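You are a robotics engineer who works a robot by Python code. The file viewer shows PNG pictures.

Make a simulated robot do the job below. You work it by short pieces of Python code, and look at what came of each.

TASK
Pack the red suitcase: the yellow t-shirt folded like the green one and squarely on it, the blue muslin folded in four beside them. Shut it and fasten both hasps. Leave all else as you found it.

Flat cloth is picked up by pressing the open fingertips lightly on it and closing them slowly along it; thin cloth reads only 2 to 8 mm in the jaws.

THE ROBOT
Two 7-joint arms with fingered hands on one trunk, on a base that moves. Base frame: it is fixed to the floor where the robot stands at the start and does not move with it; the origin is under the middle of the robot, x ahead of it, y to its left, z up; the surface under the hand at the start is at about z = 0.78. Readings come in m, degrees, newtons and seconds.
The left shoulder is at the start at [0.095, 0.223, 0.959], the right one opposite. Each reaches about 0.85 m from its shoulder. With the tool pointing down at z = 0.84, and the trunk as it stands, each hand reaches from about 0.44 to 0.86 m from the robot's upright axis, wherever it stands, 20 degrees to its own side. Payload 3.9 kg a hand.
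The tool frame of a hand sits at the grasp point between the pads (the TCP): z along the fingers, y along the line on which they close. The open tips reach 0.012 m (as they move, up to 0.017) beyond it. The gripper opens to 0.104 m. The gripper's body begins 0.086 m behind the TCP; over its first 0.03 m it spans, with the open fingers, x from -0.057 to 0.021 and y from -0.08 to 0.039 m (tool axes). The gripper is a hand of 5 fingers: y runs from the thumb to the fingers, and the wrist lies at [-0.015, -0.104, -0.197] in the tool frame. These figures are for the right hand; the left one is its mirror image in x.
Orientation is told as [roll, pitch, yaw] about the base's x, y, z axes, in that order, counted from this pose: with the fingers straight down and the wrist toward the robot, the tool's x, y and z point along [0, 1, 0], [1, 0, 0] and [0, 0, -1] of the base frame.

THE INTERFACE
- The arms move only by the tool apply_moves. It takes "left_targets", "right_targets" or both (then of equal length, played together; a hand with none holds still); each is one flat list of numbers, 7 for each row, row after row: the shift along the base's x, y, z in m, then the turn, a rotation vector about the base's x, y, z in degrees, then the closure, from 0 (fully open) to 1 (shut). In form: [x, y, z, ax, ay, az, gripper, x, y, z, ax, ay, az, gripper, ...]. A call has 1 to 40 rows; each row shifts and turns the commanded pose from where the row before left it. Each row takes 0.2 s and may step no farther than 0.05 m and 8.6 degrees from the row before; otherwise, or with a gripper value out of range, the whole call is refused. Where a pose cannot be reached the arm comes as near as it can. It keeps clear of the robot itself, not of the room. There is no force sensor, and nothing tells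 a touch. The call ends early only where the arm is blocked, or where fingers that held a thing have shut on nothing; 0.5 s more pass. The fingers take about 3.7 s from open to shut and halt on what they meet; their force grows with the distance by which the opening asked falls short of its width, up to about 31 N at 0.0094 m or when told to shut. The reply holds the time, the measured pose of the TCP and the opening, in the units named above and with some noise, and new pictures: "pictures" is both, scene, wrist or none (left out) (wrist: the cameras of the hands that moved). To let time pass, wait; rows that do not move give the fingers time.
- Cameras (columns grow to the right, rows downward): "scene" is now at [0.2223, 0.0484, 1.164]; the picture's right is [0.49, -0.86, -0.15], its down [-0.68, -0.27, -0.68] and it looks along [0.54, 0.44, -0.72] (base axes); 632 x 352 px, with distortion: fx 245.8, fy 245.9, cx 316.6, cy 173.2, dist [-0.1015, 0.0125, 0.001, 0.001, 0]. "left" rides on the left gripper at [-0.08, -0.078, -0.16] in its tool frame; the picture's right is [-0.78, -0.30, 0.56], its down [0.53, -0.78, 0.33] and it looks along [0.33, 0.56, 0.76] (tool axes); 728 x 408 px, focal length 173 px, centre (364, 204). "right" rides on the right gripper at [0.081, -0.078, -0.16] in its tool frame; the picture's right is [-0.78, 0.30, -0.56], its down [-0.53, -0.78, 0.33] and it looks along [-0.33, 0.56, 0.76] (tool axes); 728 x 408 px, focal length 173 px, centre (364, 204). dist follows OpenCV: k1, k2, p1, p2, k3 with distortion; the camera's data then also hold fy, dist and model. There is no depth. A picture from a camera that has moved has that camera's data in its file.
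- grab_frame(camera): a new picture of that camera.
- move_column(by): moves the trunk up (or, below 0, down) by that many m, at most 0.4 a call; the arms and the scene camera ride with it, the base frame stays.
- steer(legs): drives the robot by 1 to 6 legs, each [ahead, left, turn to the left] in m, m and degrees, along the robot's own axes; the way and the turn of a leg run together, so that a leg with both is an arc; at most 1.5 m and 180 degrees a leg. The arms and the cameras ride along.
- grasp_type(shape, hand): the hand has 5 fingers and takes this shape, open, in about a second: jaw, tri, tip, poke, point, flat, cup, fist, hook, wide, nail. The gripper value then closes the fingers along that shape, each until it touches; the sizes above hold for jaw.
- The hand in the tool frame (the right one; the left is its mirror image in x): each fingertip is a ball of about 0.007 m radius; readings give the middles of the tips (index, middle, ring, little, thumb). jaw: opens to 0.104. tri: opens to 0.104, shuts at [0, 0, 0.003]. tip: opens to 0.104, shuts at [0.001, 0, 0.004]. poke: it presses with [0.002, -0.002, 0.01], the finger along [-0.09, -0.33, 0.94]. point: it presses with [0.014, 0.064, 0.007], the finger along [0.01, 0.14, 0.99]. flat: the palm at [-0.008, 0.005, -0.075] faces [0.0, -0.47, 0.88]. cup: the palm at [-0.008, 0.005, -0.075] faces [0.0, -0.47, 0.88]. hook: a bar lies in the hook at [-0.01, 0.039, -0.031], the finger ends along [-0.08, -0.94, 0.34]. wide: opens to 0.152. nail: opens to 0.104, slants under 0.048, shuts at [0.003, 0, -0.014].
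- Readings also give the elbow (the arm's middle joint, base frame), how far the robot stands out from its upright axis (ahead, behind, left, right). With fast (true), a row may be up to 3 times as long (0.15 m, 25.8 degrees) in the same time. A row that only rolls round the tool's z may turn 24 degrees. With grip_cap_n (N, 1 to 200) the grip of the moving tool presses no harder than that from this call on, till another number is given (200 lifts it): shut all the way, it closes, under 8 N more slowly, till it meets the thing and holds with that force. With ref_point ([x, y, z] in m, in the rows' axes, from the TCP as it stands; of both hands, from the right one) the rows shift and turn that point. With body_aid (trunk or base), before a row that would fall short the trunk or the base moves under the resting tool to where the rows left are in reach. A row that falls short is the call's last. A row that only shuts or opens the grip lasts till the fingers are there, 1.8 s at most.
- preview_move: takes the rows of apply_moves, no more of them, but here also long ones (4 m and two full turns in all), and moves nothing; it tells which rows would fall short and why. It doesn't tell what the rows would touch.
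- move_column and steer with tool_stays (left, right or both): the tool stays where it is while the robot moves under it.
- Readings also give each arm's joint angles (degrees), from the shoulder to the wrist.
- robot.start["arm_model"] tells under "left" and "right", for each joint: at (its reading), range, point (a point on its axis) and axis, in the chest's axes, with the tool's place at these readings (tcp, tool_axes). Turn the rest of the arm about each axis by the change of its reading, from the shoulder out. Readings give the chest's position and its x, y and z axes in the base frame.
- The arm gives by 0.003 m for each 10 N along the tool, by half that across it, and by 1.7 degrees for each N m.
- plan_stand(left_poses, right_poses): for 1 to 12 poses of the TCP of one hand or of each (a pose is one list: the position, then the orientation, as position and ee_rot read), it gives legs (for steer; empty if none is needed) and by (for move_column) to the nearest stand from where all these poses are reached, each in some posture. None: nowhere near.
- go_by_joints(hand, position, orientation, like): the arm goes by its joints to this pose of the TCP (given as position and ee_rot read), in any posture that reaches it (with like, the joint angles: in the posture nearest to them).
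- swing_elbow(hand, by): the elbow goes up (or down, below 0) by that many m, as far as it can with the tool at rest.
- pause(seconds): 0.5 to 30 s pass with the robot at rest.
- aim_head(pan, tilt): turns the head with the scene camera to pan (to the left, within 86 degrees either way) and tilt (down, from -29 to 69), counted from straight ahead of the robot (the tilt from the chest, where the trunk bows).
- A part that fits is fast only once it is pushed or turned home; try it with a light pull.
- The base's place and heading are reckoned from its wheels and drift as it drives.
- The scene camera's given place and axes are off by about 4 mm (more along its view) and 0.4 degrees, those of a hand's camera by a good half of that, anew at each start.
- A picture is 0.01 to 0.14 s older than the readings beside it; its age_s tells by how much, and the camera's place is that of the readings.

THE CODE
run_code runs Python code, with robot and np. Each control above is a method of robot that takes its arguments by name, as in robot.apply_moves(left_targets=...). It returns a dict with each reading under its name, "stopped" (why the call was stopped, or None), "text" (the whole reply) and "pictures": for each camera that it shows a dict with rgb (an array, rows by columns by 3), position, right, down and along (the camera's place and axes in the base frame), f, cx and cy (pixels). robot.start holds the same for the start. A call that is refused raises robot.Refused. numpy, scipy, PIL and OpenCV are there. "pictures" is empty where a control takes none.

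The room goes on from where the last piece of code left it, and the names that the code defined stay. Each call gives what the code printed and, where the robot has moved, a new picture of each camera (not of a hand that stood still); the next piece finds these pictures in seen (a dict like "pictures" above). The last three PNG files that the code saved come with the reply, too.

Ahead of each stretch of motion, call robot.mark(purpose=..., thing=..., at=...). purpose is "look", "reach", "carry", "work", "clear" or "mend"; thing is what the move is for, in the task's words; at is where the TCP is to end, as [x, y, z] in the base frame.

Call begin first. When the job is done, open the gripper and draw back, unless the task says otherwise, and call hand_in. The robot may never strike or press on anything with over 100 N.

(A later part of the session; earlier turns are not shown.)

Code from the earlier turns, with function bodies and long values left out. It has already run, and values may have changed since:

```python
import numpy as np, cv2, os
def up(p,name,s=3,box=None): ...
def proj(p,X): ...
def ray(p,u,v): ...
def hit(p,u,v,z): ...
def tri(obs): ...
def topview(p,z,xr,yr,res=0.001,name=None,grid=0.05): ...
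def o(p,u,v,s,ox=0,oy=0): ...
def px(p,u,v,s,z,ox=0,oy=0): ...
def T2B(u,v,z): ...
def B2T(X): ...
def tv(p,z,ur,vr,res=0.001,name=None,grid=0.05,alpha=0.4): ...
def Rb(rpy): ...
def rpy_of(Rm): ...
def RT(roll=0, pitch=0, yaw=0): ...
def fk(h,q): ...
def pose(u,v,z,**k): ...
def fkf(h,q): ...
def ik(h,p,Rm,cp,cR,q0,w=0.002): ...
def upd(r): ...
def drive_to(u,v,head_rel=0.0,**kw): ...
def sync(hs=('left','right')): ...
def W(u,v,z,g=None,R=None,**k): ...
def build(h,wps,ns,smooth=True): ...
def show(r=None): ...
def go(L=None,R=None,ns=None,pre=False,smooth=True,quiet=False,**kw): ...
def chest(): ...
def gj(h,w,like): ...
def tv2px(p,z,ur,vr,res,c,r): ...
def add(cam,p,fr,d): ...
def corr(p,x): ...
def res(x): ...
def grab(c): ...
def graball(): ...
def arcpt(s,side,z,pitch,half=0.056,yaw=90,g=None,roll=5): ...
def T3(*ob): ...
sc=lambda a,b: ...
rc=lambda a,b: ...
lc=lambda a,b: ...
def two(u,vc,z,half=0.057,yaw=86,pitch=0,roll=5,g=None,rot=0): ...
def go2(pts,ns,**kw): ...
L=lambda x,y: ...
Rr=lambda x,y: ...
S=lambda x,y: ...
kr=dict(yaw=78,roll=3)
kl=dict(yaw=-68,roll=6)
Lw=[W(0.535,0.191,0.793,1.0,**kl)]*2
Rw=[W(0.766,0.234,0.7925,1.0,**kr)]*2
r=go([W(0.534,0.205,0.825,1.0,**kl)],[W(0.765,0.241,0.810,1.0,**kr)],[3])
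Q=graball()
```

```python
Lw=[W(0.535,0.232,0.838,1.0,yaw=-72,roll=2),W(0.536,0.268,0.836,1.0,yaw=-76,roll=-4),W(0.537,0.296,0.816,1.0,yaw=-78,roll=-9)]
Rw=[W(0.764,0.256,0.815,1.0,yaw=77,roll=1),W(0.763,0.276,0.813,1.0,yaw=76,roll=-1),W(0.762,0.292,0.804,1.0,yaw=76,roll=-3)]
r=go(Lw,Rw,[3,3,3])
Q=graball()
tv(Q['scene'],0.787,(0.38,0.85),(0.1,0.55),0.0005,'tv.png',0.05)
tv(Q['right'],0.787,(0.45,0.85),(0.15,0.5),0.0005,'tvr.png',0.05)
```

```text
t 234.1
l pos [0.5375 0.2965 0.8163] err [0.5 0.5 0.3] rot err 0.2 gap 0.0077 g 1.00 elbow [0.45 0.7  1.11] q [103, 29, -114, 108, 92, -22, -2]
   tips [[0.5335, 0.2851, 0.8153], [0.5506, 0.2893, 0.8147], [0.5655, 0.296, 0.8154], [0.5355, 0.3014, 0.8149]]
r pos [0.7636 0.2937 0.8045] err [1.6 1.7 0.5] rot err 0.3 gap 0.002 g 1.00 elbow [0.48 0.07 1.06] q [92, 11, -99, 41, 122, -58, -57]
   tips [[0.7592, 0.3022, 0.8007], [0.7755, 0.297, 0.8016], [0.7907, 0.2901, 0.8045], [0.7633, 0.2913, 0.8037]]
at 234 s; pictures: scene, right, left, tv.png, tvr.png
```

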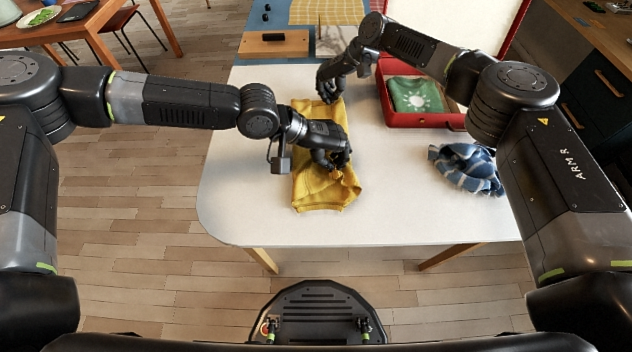

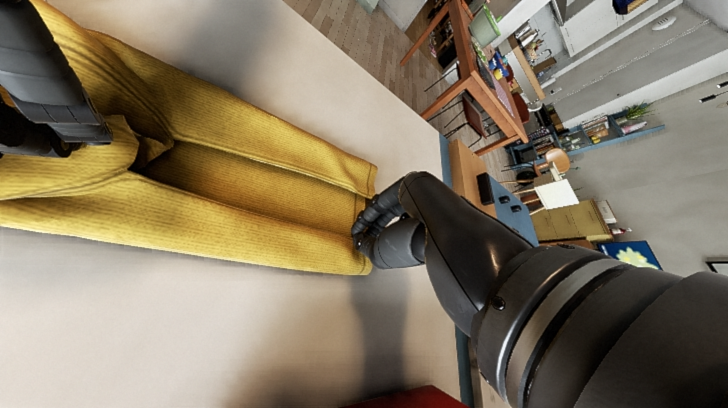

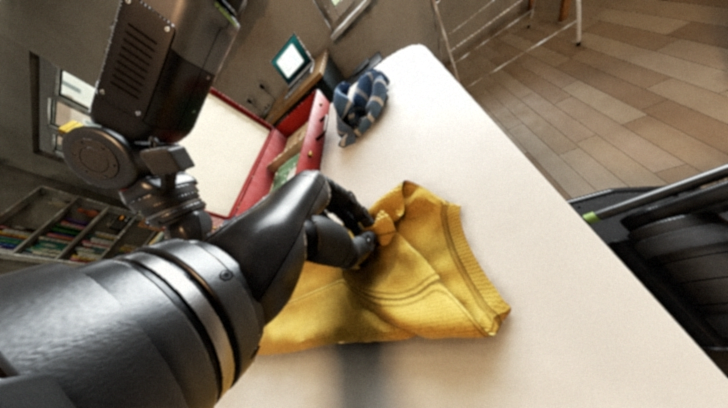

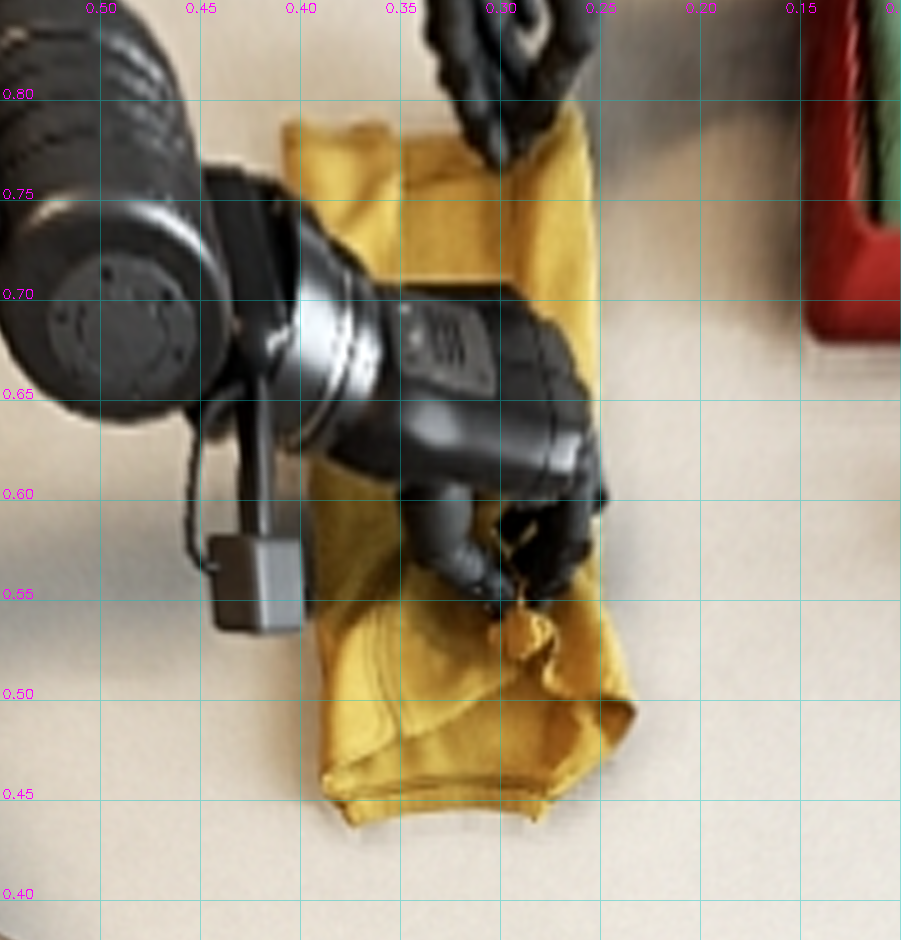

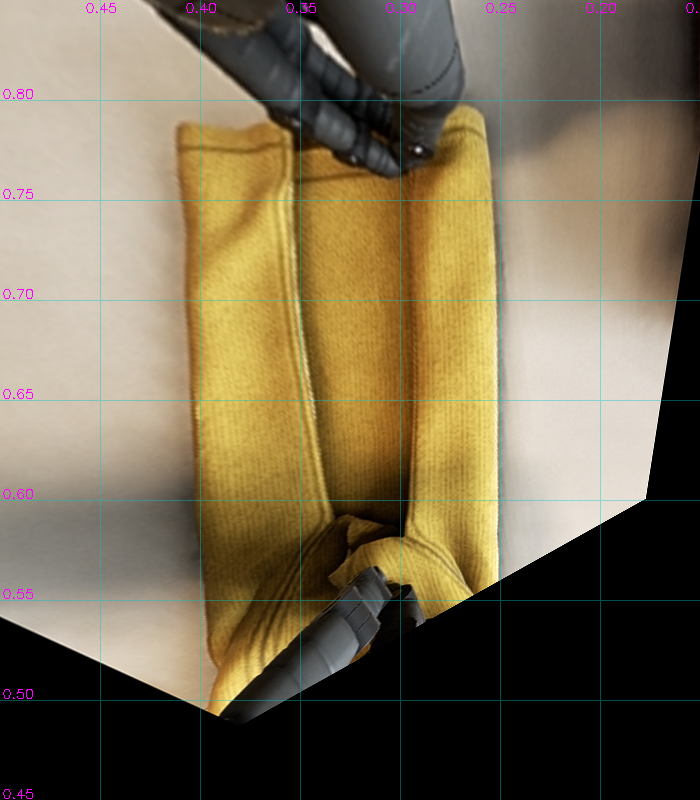

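```python
r=go([W(0.537,0.318,0.816,1.0,yaw=-90,roll=-9)],[W(0.762,0.303,0.803,1.0,yaw=76,roll=-3)],[3],quiet=True)
Q=graball()
tv(Q['scene'],0.787,(0.38,0.85),(0.1,0.55),0.0005,'tv.png',0.05)
tv(Q['right'],0.787,(0.45,0.85),(0.15,0.5),0.0005,'tvr.png',0.05)
```

```text
at 235 s; pictures: scene, right, left, tv.png, tvr.png
```

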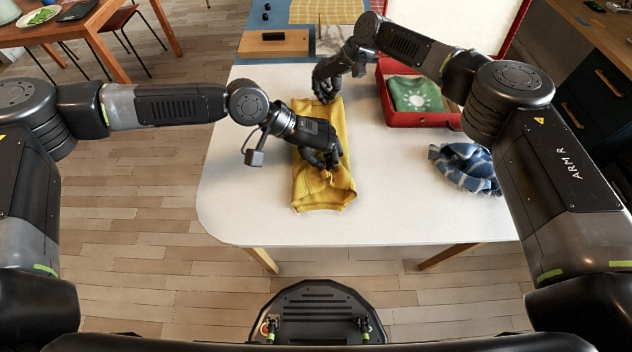

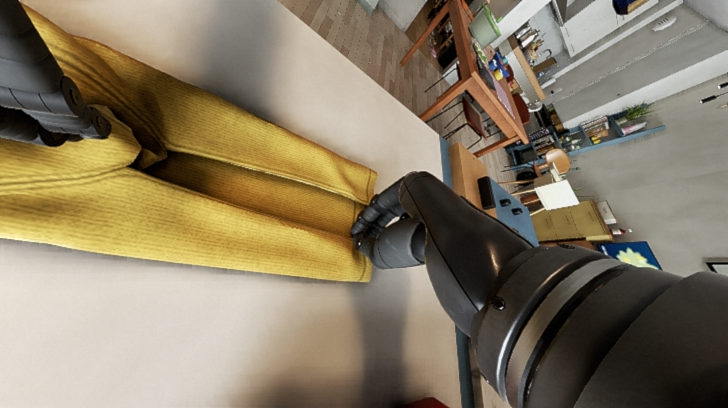

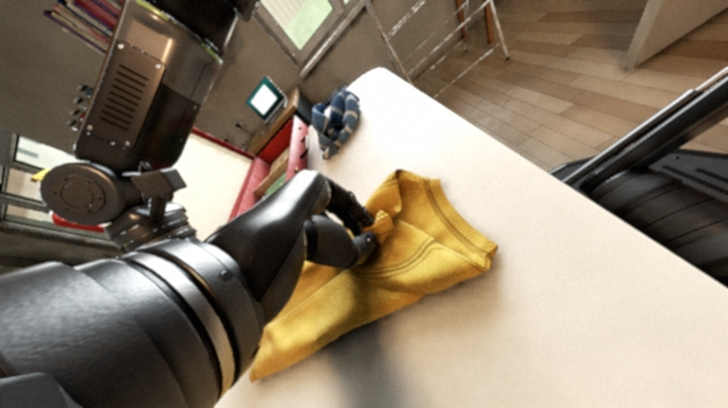

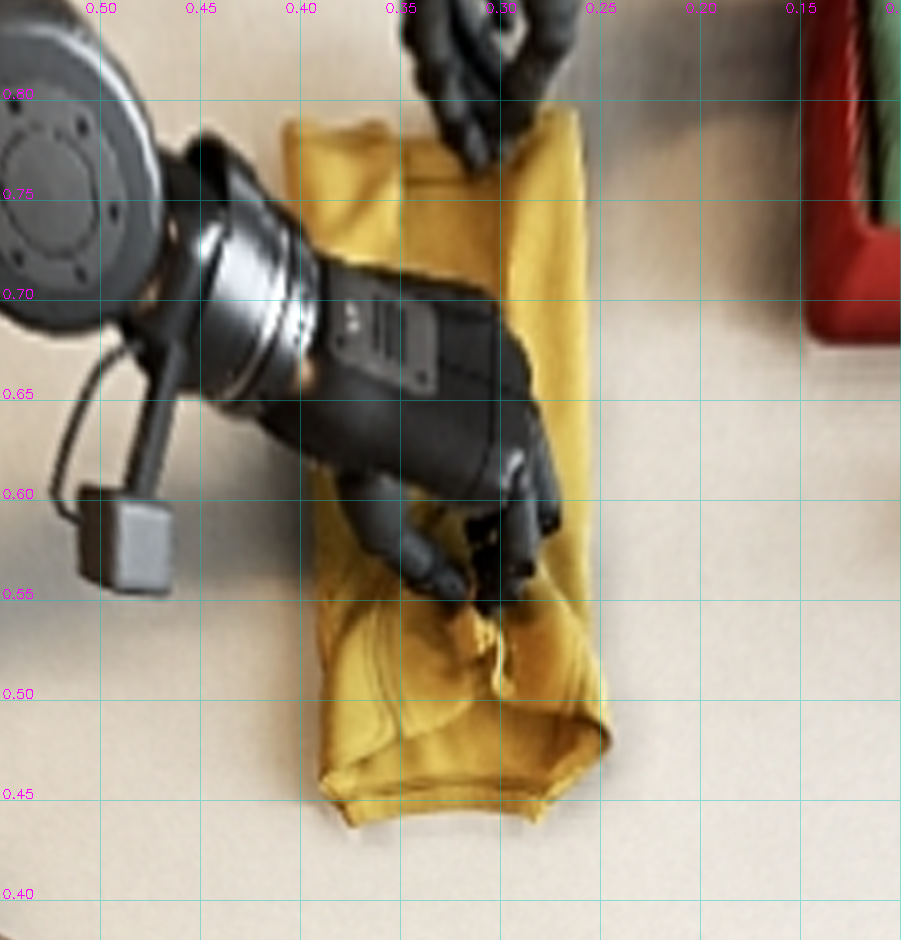

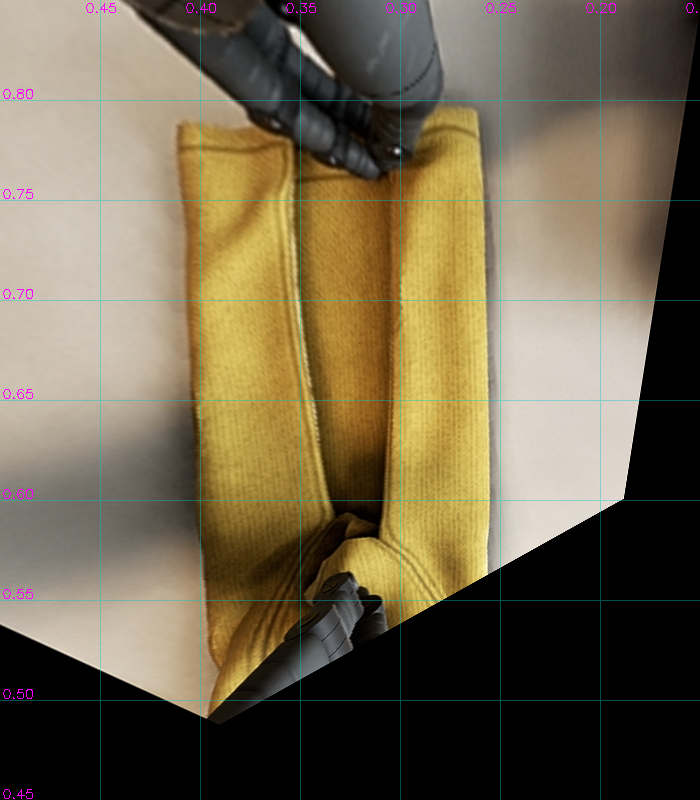

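```python
robot.mark(purpose="clear",thing="yellow t-shirt",at=list(T2B(0.72,0.27,0.87)))
Rw=[W(0.762,0.308,0.8025,1.0,yaw=76,roll=-1),W(0.763,0.318,0.8025,0.82,yaw=76,roll=1),W(0.762,0.342,0.804,0.82,yaw=76,roll=1),W(0.74,0.32,0.865,0.8,yaw=78,roll=2)]
Lw=[W(0.537,0.319,0.812,1.0,yaw=-90,roll=-6),W(0.537,0.328,0.812,0.8,yaw=-90,roll=-3),W(0.535,0.350,0.815,0.78,yaw=-90,roll=-3),W(0.50,0.385,0.865,0.74,yaw=-88,roll=-5)]
r=go(Lw,Rw,[2,4,3,3],quiet=True)
Q=graball()
tv(Q['scene'],0.787,(0.38,0.85),(0.1,0.55),0.0005,'tv.png',0.05)
up(Q['left'],'l.png',3,(250,100,600,408))
```

```text
at 238 s; pictures: scene, right, left, tv.png, l.png
```

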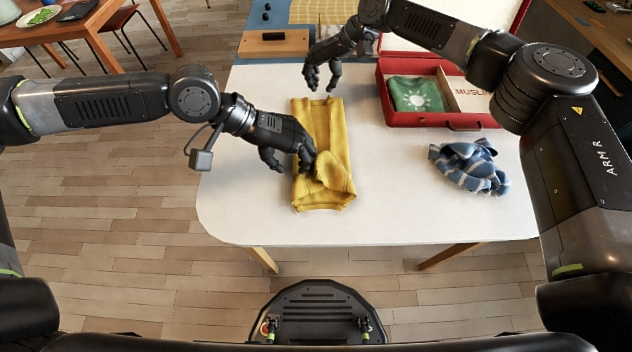

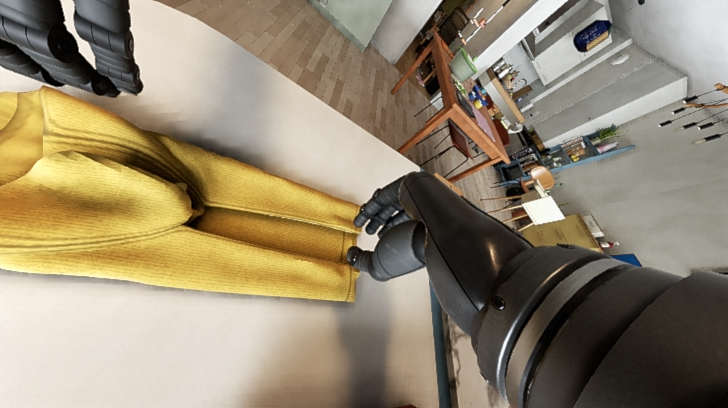

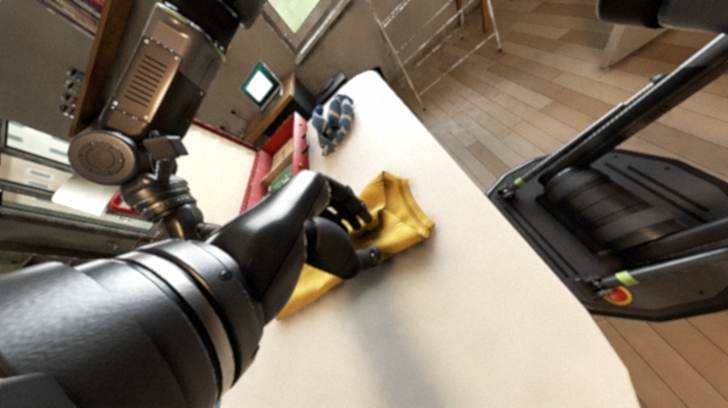

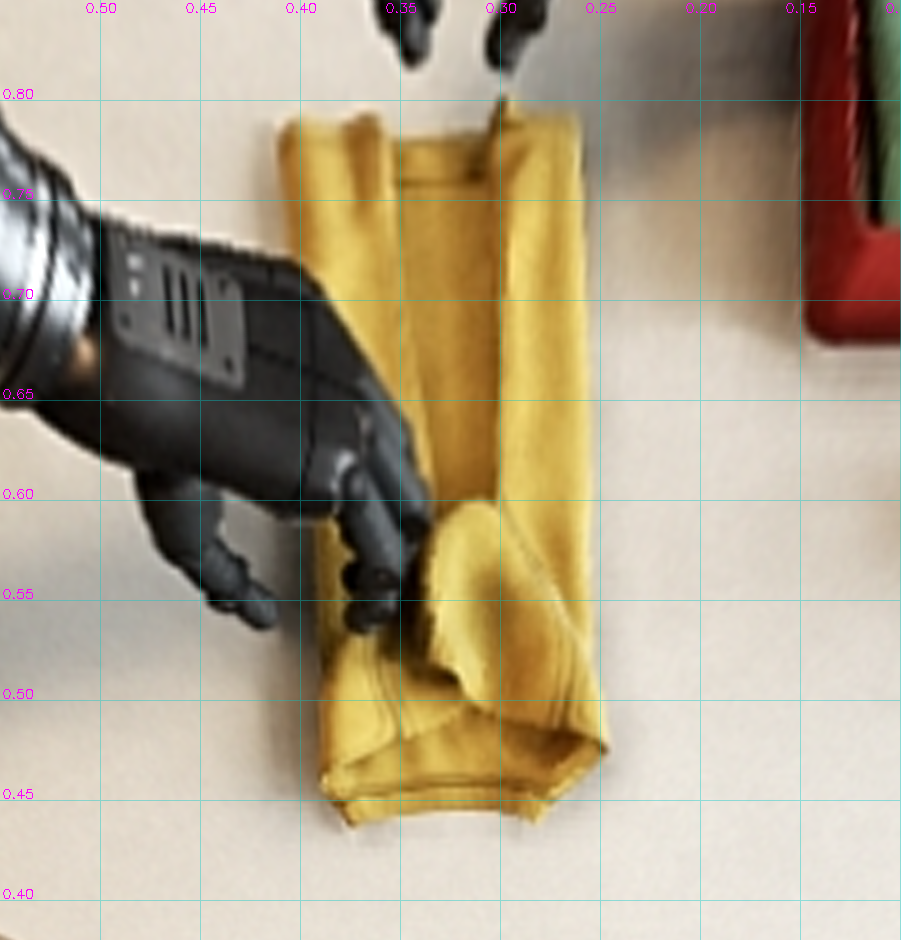

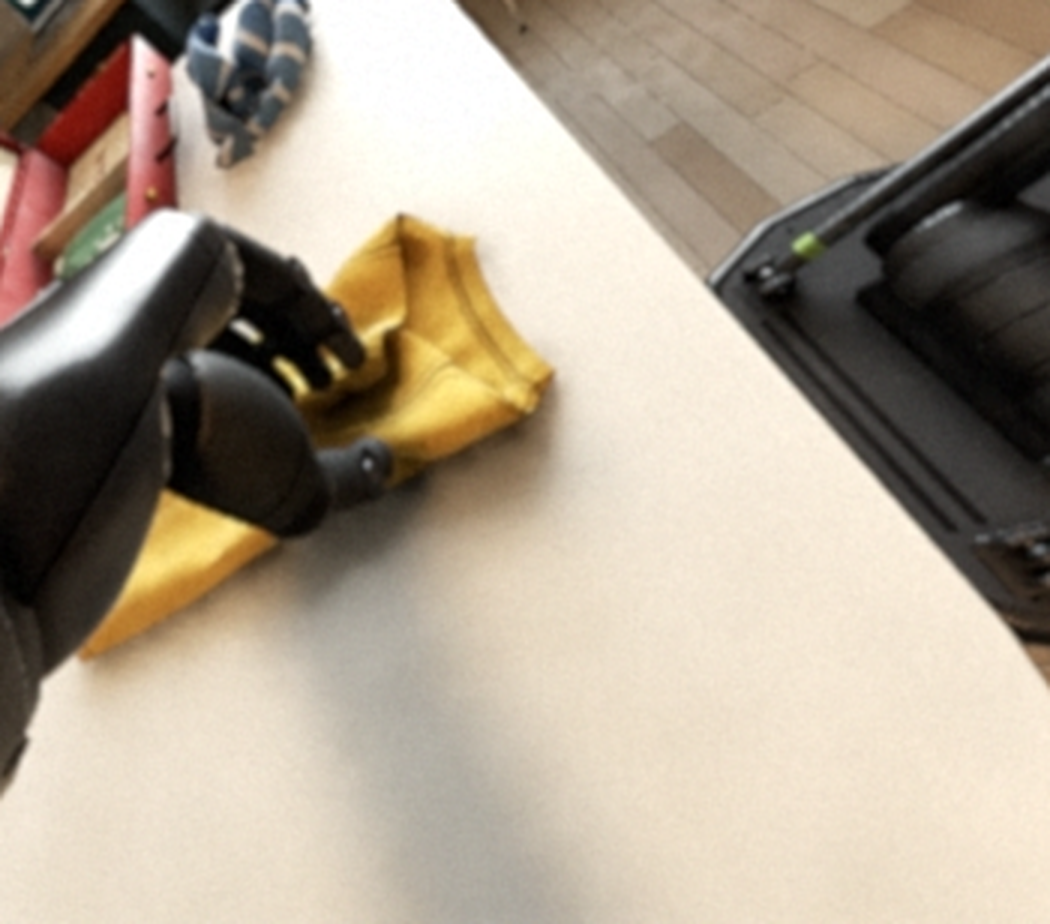

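```python
kl=dict(yaw=-88,roll=-8); kr=dict(yaw=92,roll=8)
Lw=[W(0.485,0.395,0.86,0.77,**kl),W(0.473,0.383,0.835,0.77,**kl)]
Rw=[W(0.60,0.25,0.875,0.77,yaw=86,roll=6),W(0.487,0.253,0.835,0.77,**kr)]
r=go(Lw,Rw,[4,5],pre=True)
if 'every row' in r['text']:
    robot.mark(purpose="reach",thing="yellow t-shirt shoulders",at=list(T2B(0.487,0.253,0.794)))
    r=go(Lw,Rw,[4,5])
    Q=graball()
    up(Q['left'],'l.png',4,(300,100,520,330)); up(Q['right'],'r.png',4,(210,100,430,330))
```

```text
left rows 9 max step 0.008 m 0.8 deg
right rows 9 max step 0.047 m 2.2 deg
every row is in reach
left fingertips at the last pose, as now bent (base frame): [[0.338, 0.486, 0.834], [0.353, 0.492, 0.834], [0.37, 0.498, 0.838], [0.384, 0.502, 0.85], [0.329, 0.527, 0.829]]
right fingertips at the last pose, as now bent (base frame): [[0.378, 0.404, 0.834], [0.394, 0.41, 0.834], [0.409, 0.415, 0.838], [0.424, 0.421, 0.85], [0.396, 0.372, 0.83]]
t 241.4
l pos [0.4729 0.3826 0.8357] err [-0.1 -0.4  0.7] rot err 0.2 gap 0.0241 g 0.77 elbow [0.39 0.79 1.11] q [103, 48, -112, 123, 103, -30, -26]
   tips [[0.4677, 0.3632, 0.8341], [0.4849, 0.3642, 0.835], [0.5014, 0.3638, 0.8386], [0.472, 0.4021, 0.8295]]
r pos [0.4889 0.2546 0.8358] err [1.9 1.6 0.8] rot err 0.3 gap 0.0227 g 0.77 elbow [ 0.37 -0.14  1.09] q [98, 52, -106, 119, 113, -38, -42]
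   tips [[0.482, 0.2728, 0.8348], [0.4989, 0.2739, 0.8344], [0.5152, 0.2742, 0.8387], [0.4906, 0.2357, 0.8307]]
at 241 s; pictures: scene, right, left, l.png, r.png
```

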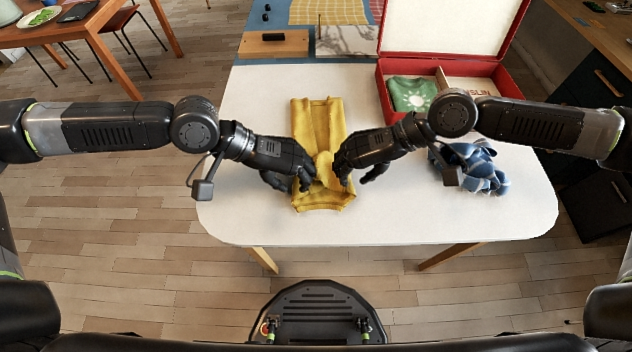

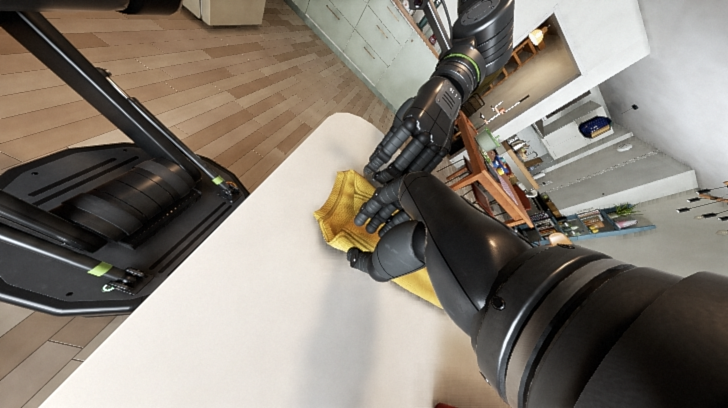

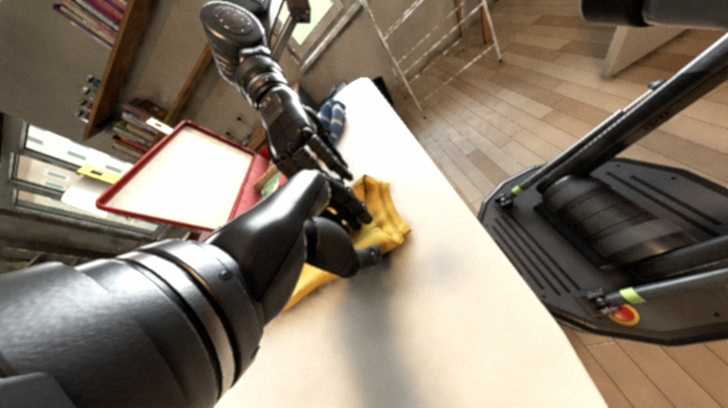

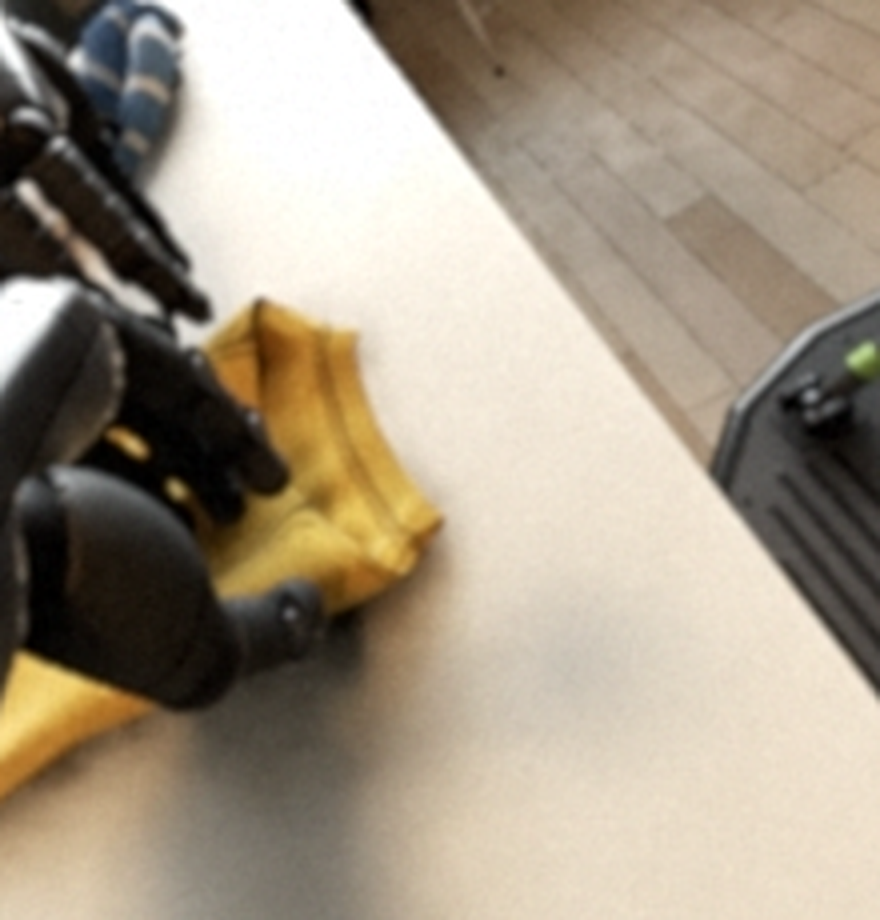

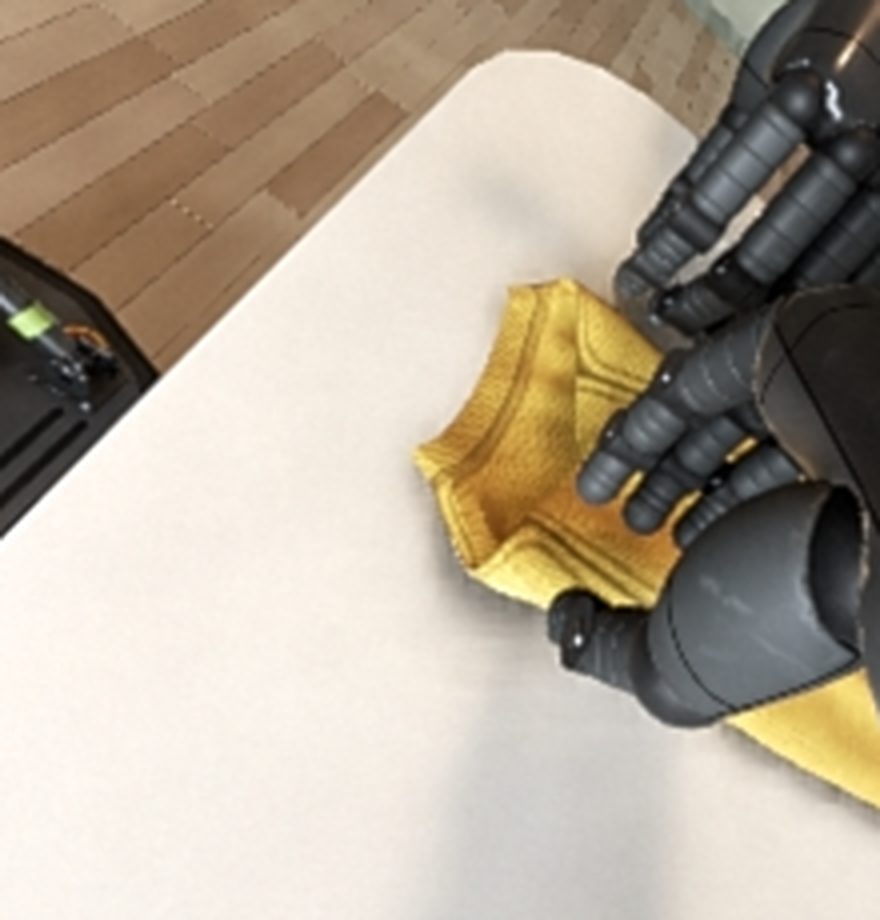

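```python
r=go([W(0.474,0.383,0.7955,0.77,**kl)],[W(0.487,0.252,0.7955,0.77,**kr)],[3],quiet=True)
r=go([W(0.474,0.372,0.7935,1.0,**kl)]*2,[W(0.487,0.263,0.7935,1.0,**kr)]*2,[8,2],grip_cap_n=9)
robot.mark(purpose="work",thing="yellow t-shirt (fold in half)",at=list(T2B(0.74,0.28,0.82)))
r=go([W(0.484,0.372,0.825,1.0,**kl)],[W(0.497,0.263,0.825,1.0,**kr)],[3])
Q=graball()
up(Q['left'],'l.png',4,(300,100,520,330)); up(Q['right'],'r.png',4,(210,100,430,330))
```

```text
t 245.5
l pos [0.4739 0.3722 0.7948] err [-0.1  0.2  1.3] rot err 0.2 gap 0.0085 g 1.00 elbow [0.4  0.78 1.08] q [98, 45, -114, 120, 97, -26, -24]
   tips [[0.4682, 0.3614, 0.7933], [0.4849, 0.3618, 0.7925], [0.5018, 0.3678, 0.795], [0.4729, 0.3781, 0.7931]]
r pos [0.4884 0.2645 0.7942] err [1.4 1.5 0.7] rot err 0.3 gap 0.0107 g 1.00 elbow [ 0.38 -0.13  1.07] q [93, 50, -107, 116, 108, -34, -43]
   tips [[0.4822, 0.2731, 0.7919], [0.4995, 0.2756, 0.7932], [0.5168, 0.2729, 0.7957], [0.4881, 0.2573, 0.7925]]
t 246.6
l pos [0.4841 0.3718 0.8257] err [ 0.1 -0.2  0.7] rot err 0.2 gap 0.0064 g 1.00 elbow [0.4  0.78 1.1 ] q [101, 45, -111, 120, 102, -30, -26]
   tips [[0.4784, 0.3609, 0.8229], [0.4951, 0.3614, 0.8234], [0.5114, 0.3679, 0.8261], [0.4832, 0.3777, 0.824]]
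r pos [0.4987 0.264  0.8253] err [1.7 1.  0.3] rot err 0.2 gap 0.0107 g 1.00 elbow [ 0.38 -0.13  1.08] q [97, 50, -106, 116, 112, -37, -43]
   tips [[0.4924, 0.2726, 0.823], [0.5098, 0.2751, 0.8243], [0.5271, 0.2723, 0.8268], [0.4983, 0.2568, 0.8236]]
at 247 s; pictures: scene, right, left, l.png, r.png
```

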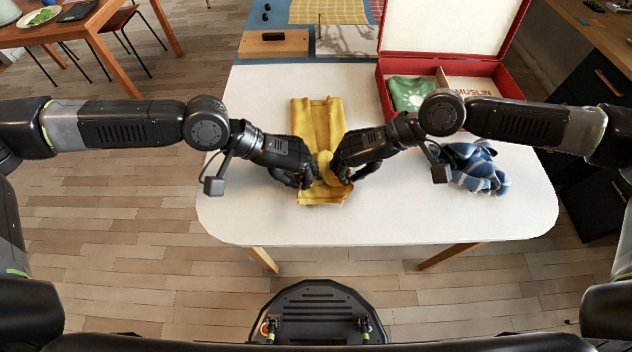

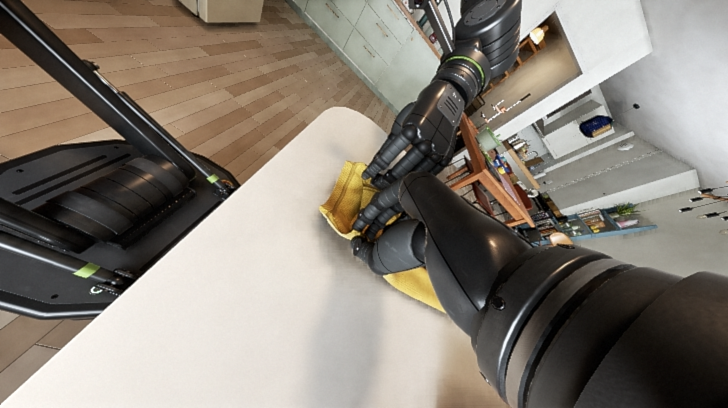

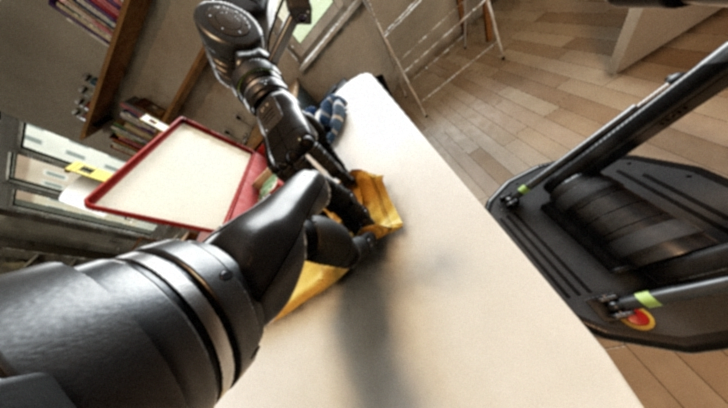

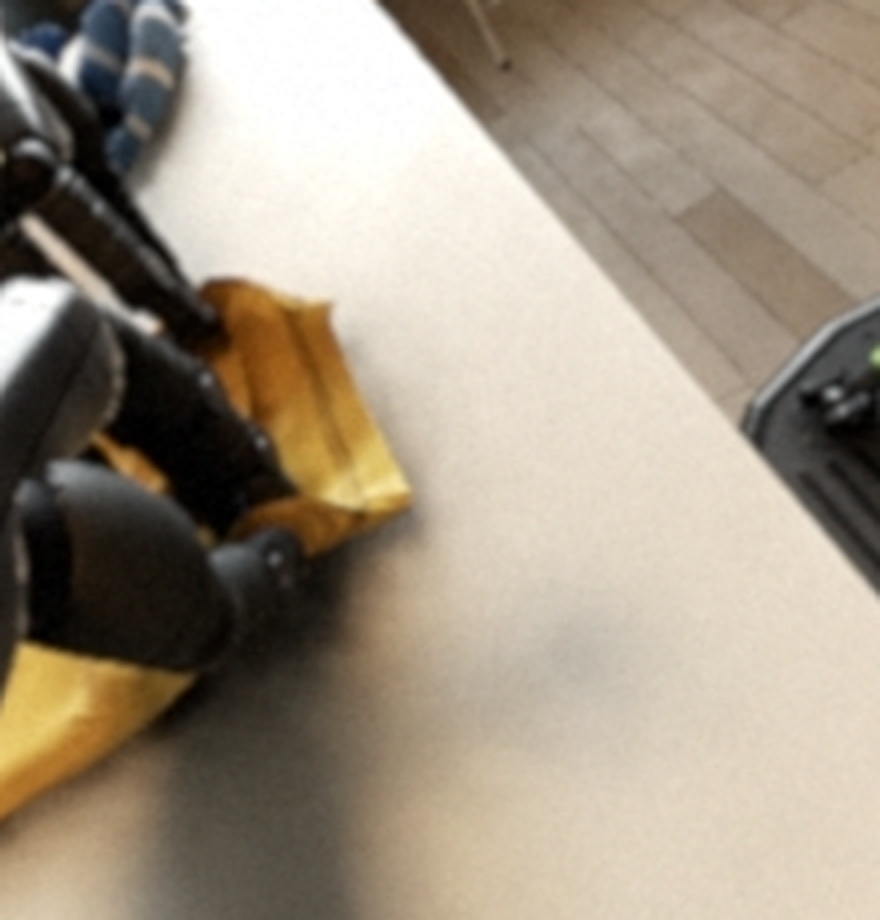

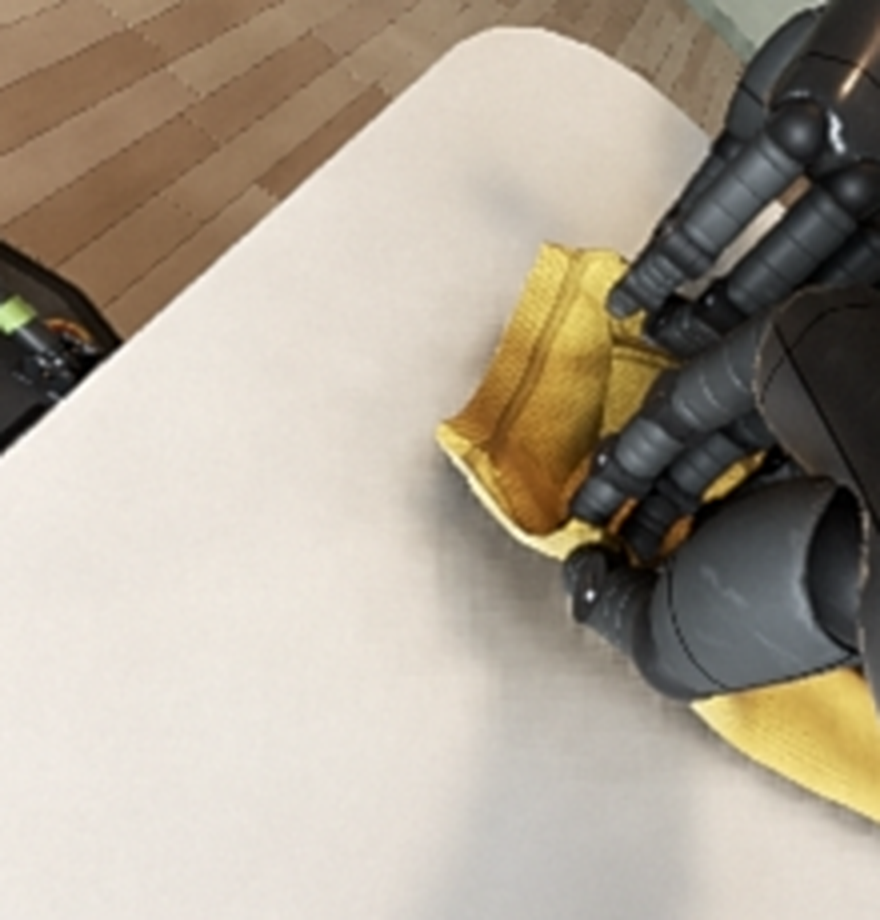

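```python
Lw=[];Rw=[]
for a,zz,yw,pt in [(45,0.868,86,3),(80,0.893,82,8),(110,0.888,77,12),(140,0.858,72,14),(172,0.818,66,14)]:
    c=np.cos(np.radians(a)); f=(1-c)/2
    Lw.append(W(0.612-0.138*c,0.372+0.015*f,zz,1.0,yaw=-yw,roll=-8,pitch=pt))
    Rw.append(W(0.614-0.127*c,0.263+0.013*f,zz,1.0,yaw=yw+2,roll=8,pitch=pt))
r=go(Lw,Rw,[3,3,3,3,3],pre=True)
if 'every row' in r['text']:
    r=go(Lw,Rw,[3,3,3,3,3])
    Q=graball()
    tv(Q['scene'],0.795,(0.5,0.9),(0.12,0.55),0.0005,'tv.png',0.05)
    up(Q['left'],'l.png',3,(300,60,640,360)); up(Q['right'],'r.png',3,(90,60,430,360))
```

```text
left rows 15 max step 0.029 m 2.1 deg
right rows 15 max step 0.027 m 2.1 deg
every row is in reach
left fingertips at the last pose, as now bent (base frame): [[0.6, 0.582, 0.816], [0.612, 0.593, 0.812], [0.622, 0.608, 0.811], [0.637, 0.617, 0.818], [0.593, 0.598, 0.817]]
right fingertips at the last pose, as now bent (base frame): [[0.617, 0.497, 0.817], [0.634, 0.497, 0.813], [0.651, 0.493, 0.811], [0.669, 0.493, 0.819], [0.622, 0.48, 0.817]]
t 250.6
l pos [0.75   0.3869 0.8179] err [ 1.3 -0.  -0.1] rot err 0.2 gap 0.0059 g 1.00 elbow [0.48 0.6  1.05] q [90, 11, -96, 32, 133, -67, -53]
   tips [[0.7475, 0.3747, 0.8158], [0.7626, 0.3808, 0.8118], [0.7767, 0.3937, 0.8102], [0.7467, 0.3921, 0.817]]
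r pos [0.7419 0.2776 0.8178] err [ 2.1  1.6 -0.2] rot err 0.1 gap 0.0105 g 1.00 elbow [0.48 0.05 1.05] q [90, 13, -96, 36, 134, -67, -54]
   tips [[0.7388, 0.2879, 0.8164], [0.7554, 0.2837, 0.8126], [0.7705, 0.2747, 0.8106], [0.7392, 0.2713, 0.8168]]
at 251 s; pictures: scene, right, left, tv.png, l.png, r.png
```

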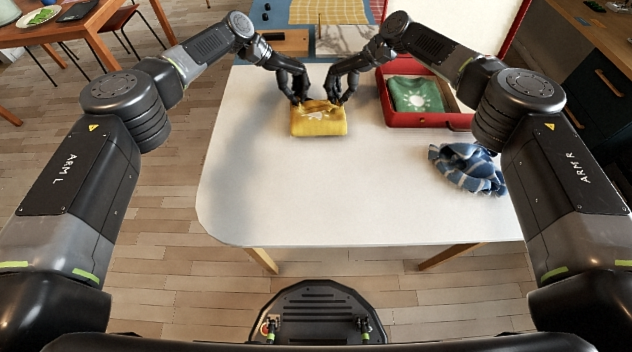

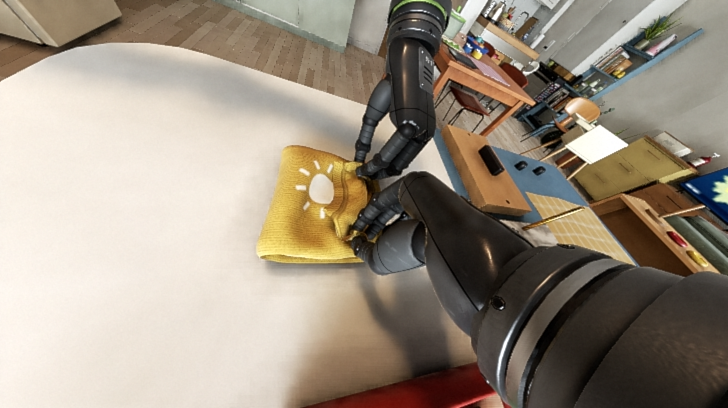

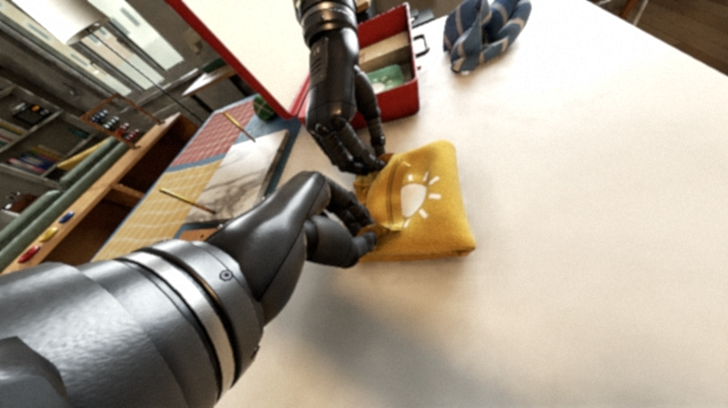

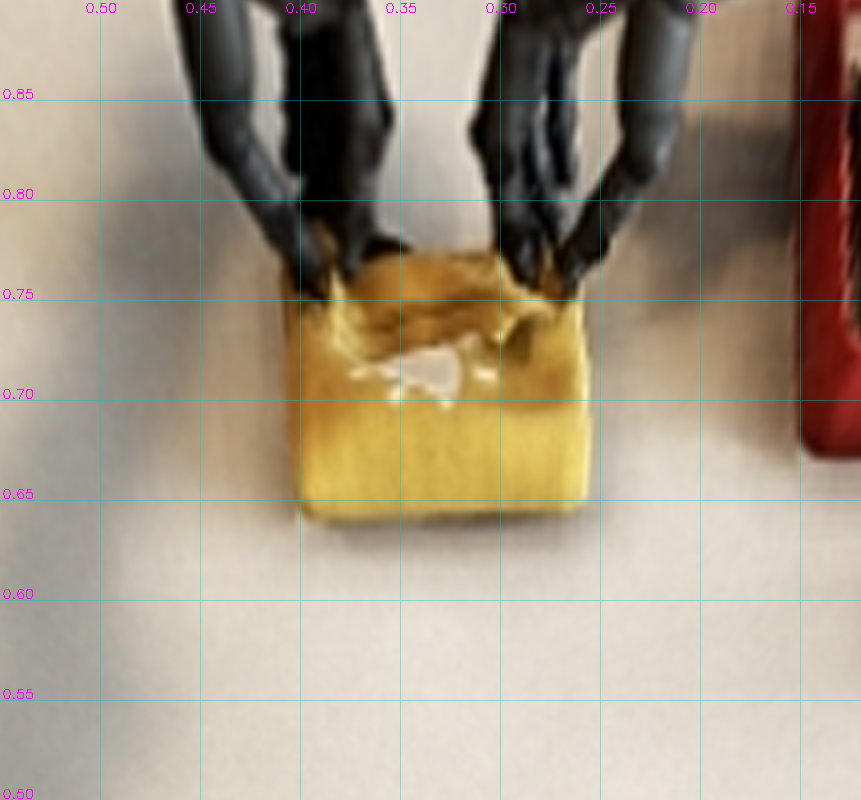

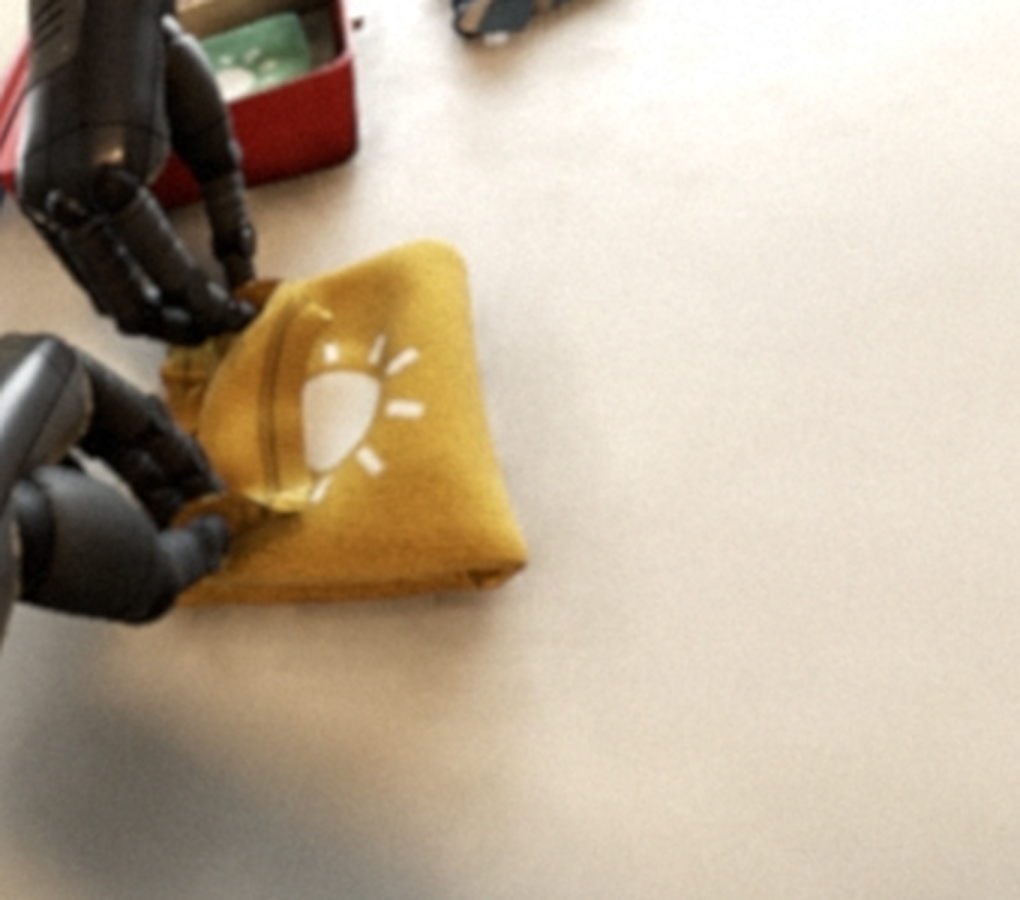

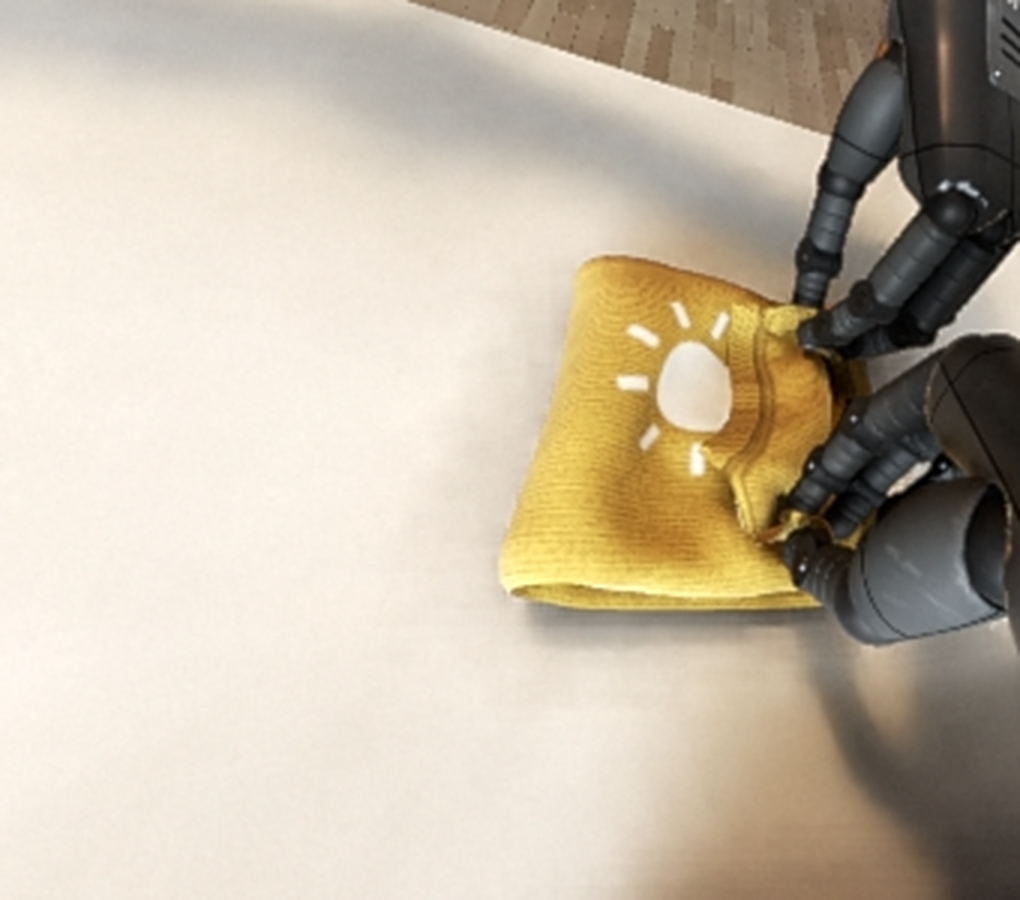

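```python
print(np.round(B2T(hit(Q['left'],165/3+300,380/3+60,0.787)),4))
Lw=[W(0.728,0.387,0.818,1.0,yaw=-66,roll=-8,pitch=16)]
Rw=[W(0.719,0.275,0.818,1.0,yaw=68,roll=8,pitch=16)]
r=go(Lw,Rw,[3],quiet=True)
Q=graball()
tv(Q['scene'],0.795,(0.5,0.9),(0.12,0.55),0.0005,'tv.png',0.05)
up(Q['left'],'l.png',5,(320,100,500,290)); up(Q['right'],'r.png',5,(230,100,410,290))
```

```text
[0.7883 0.2976 0.787 ]
at 255 s; pictures: scene, right, left, tv.png, l.png, r.png
```

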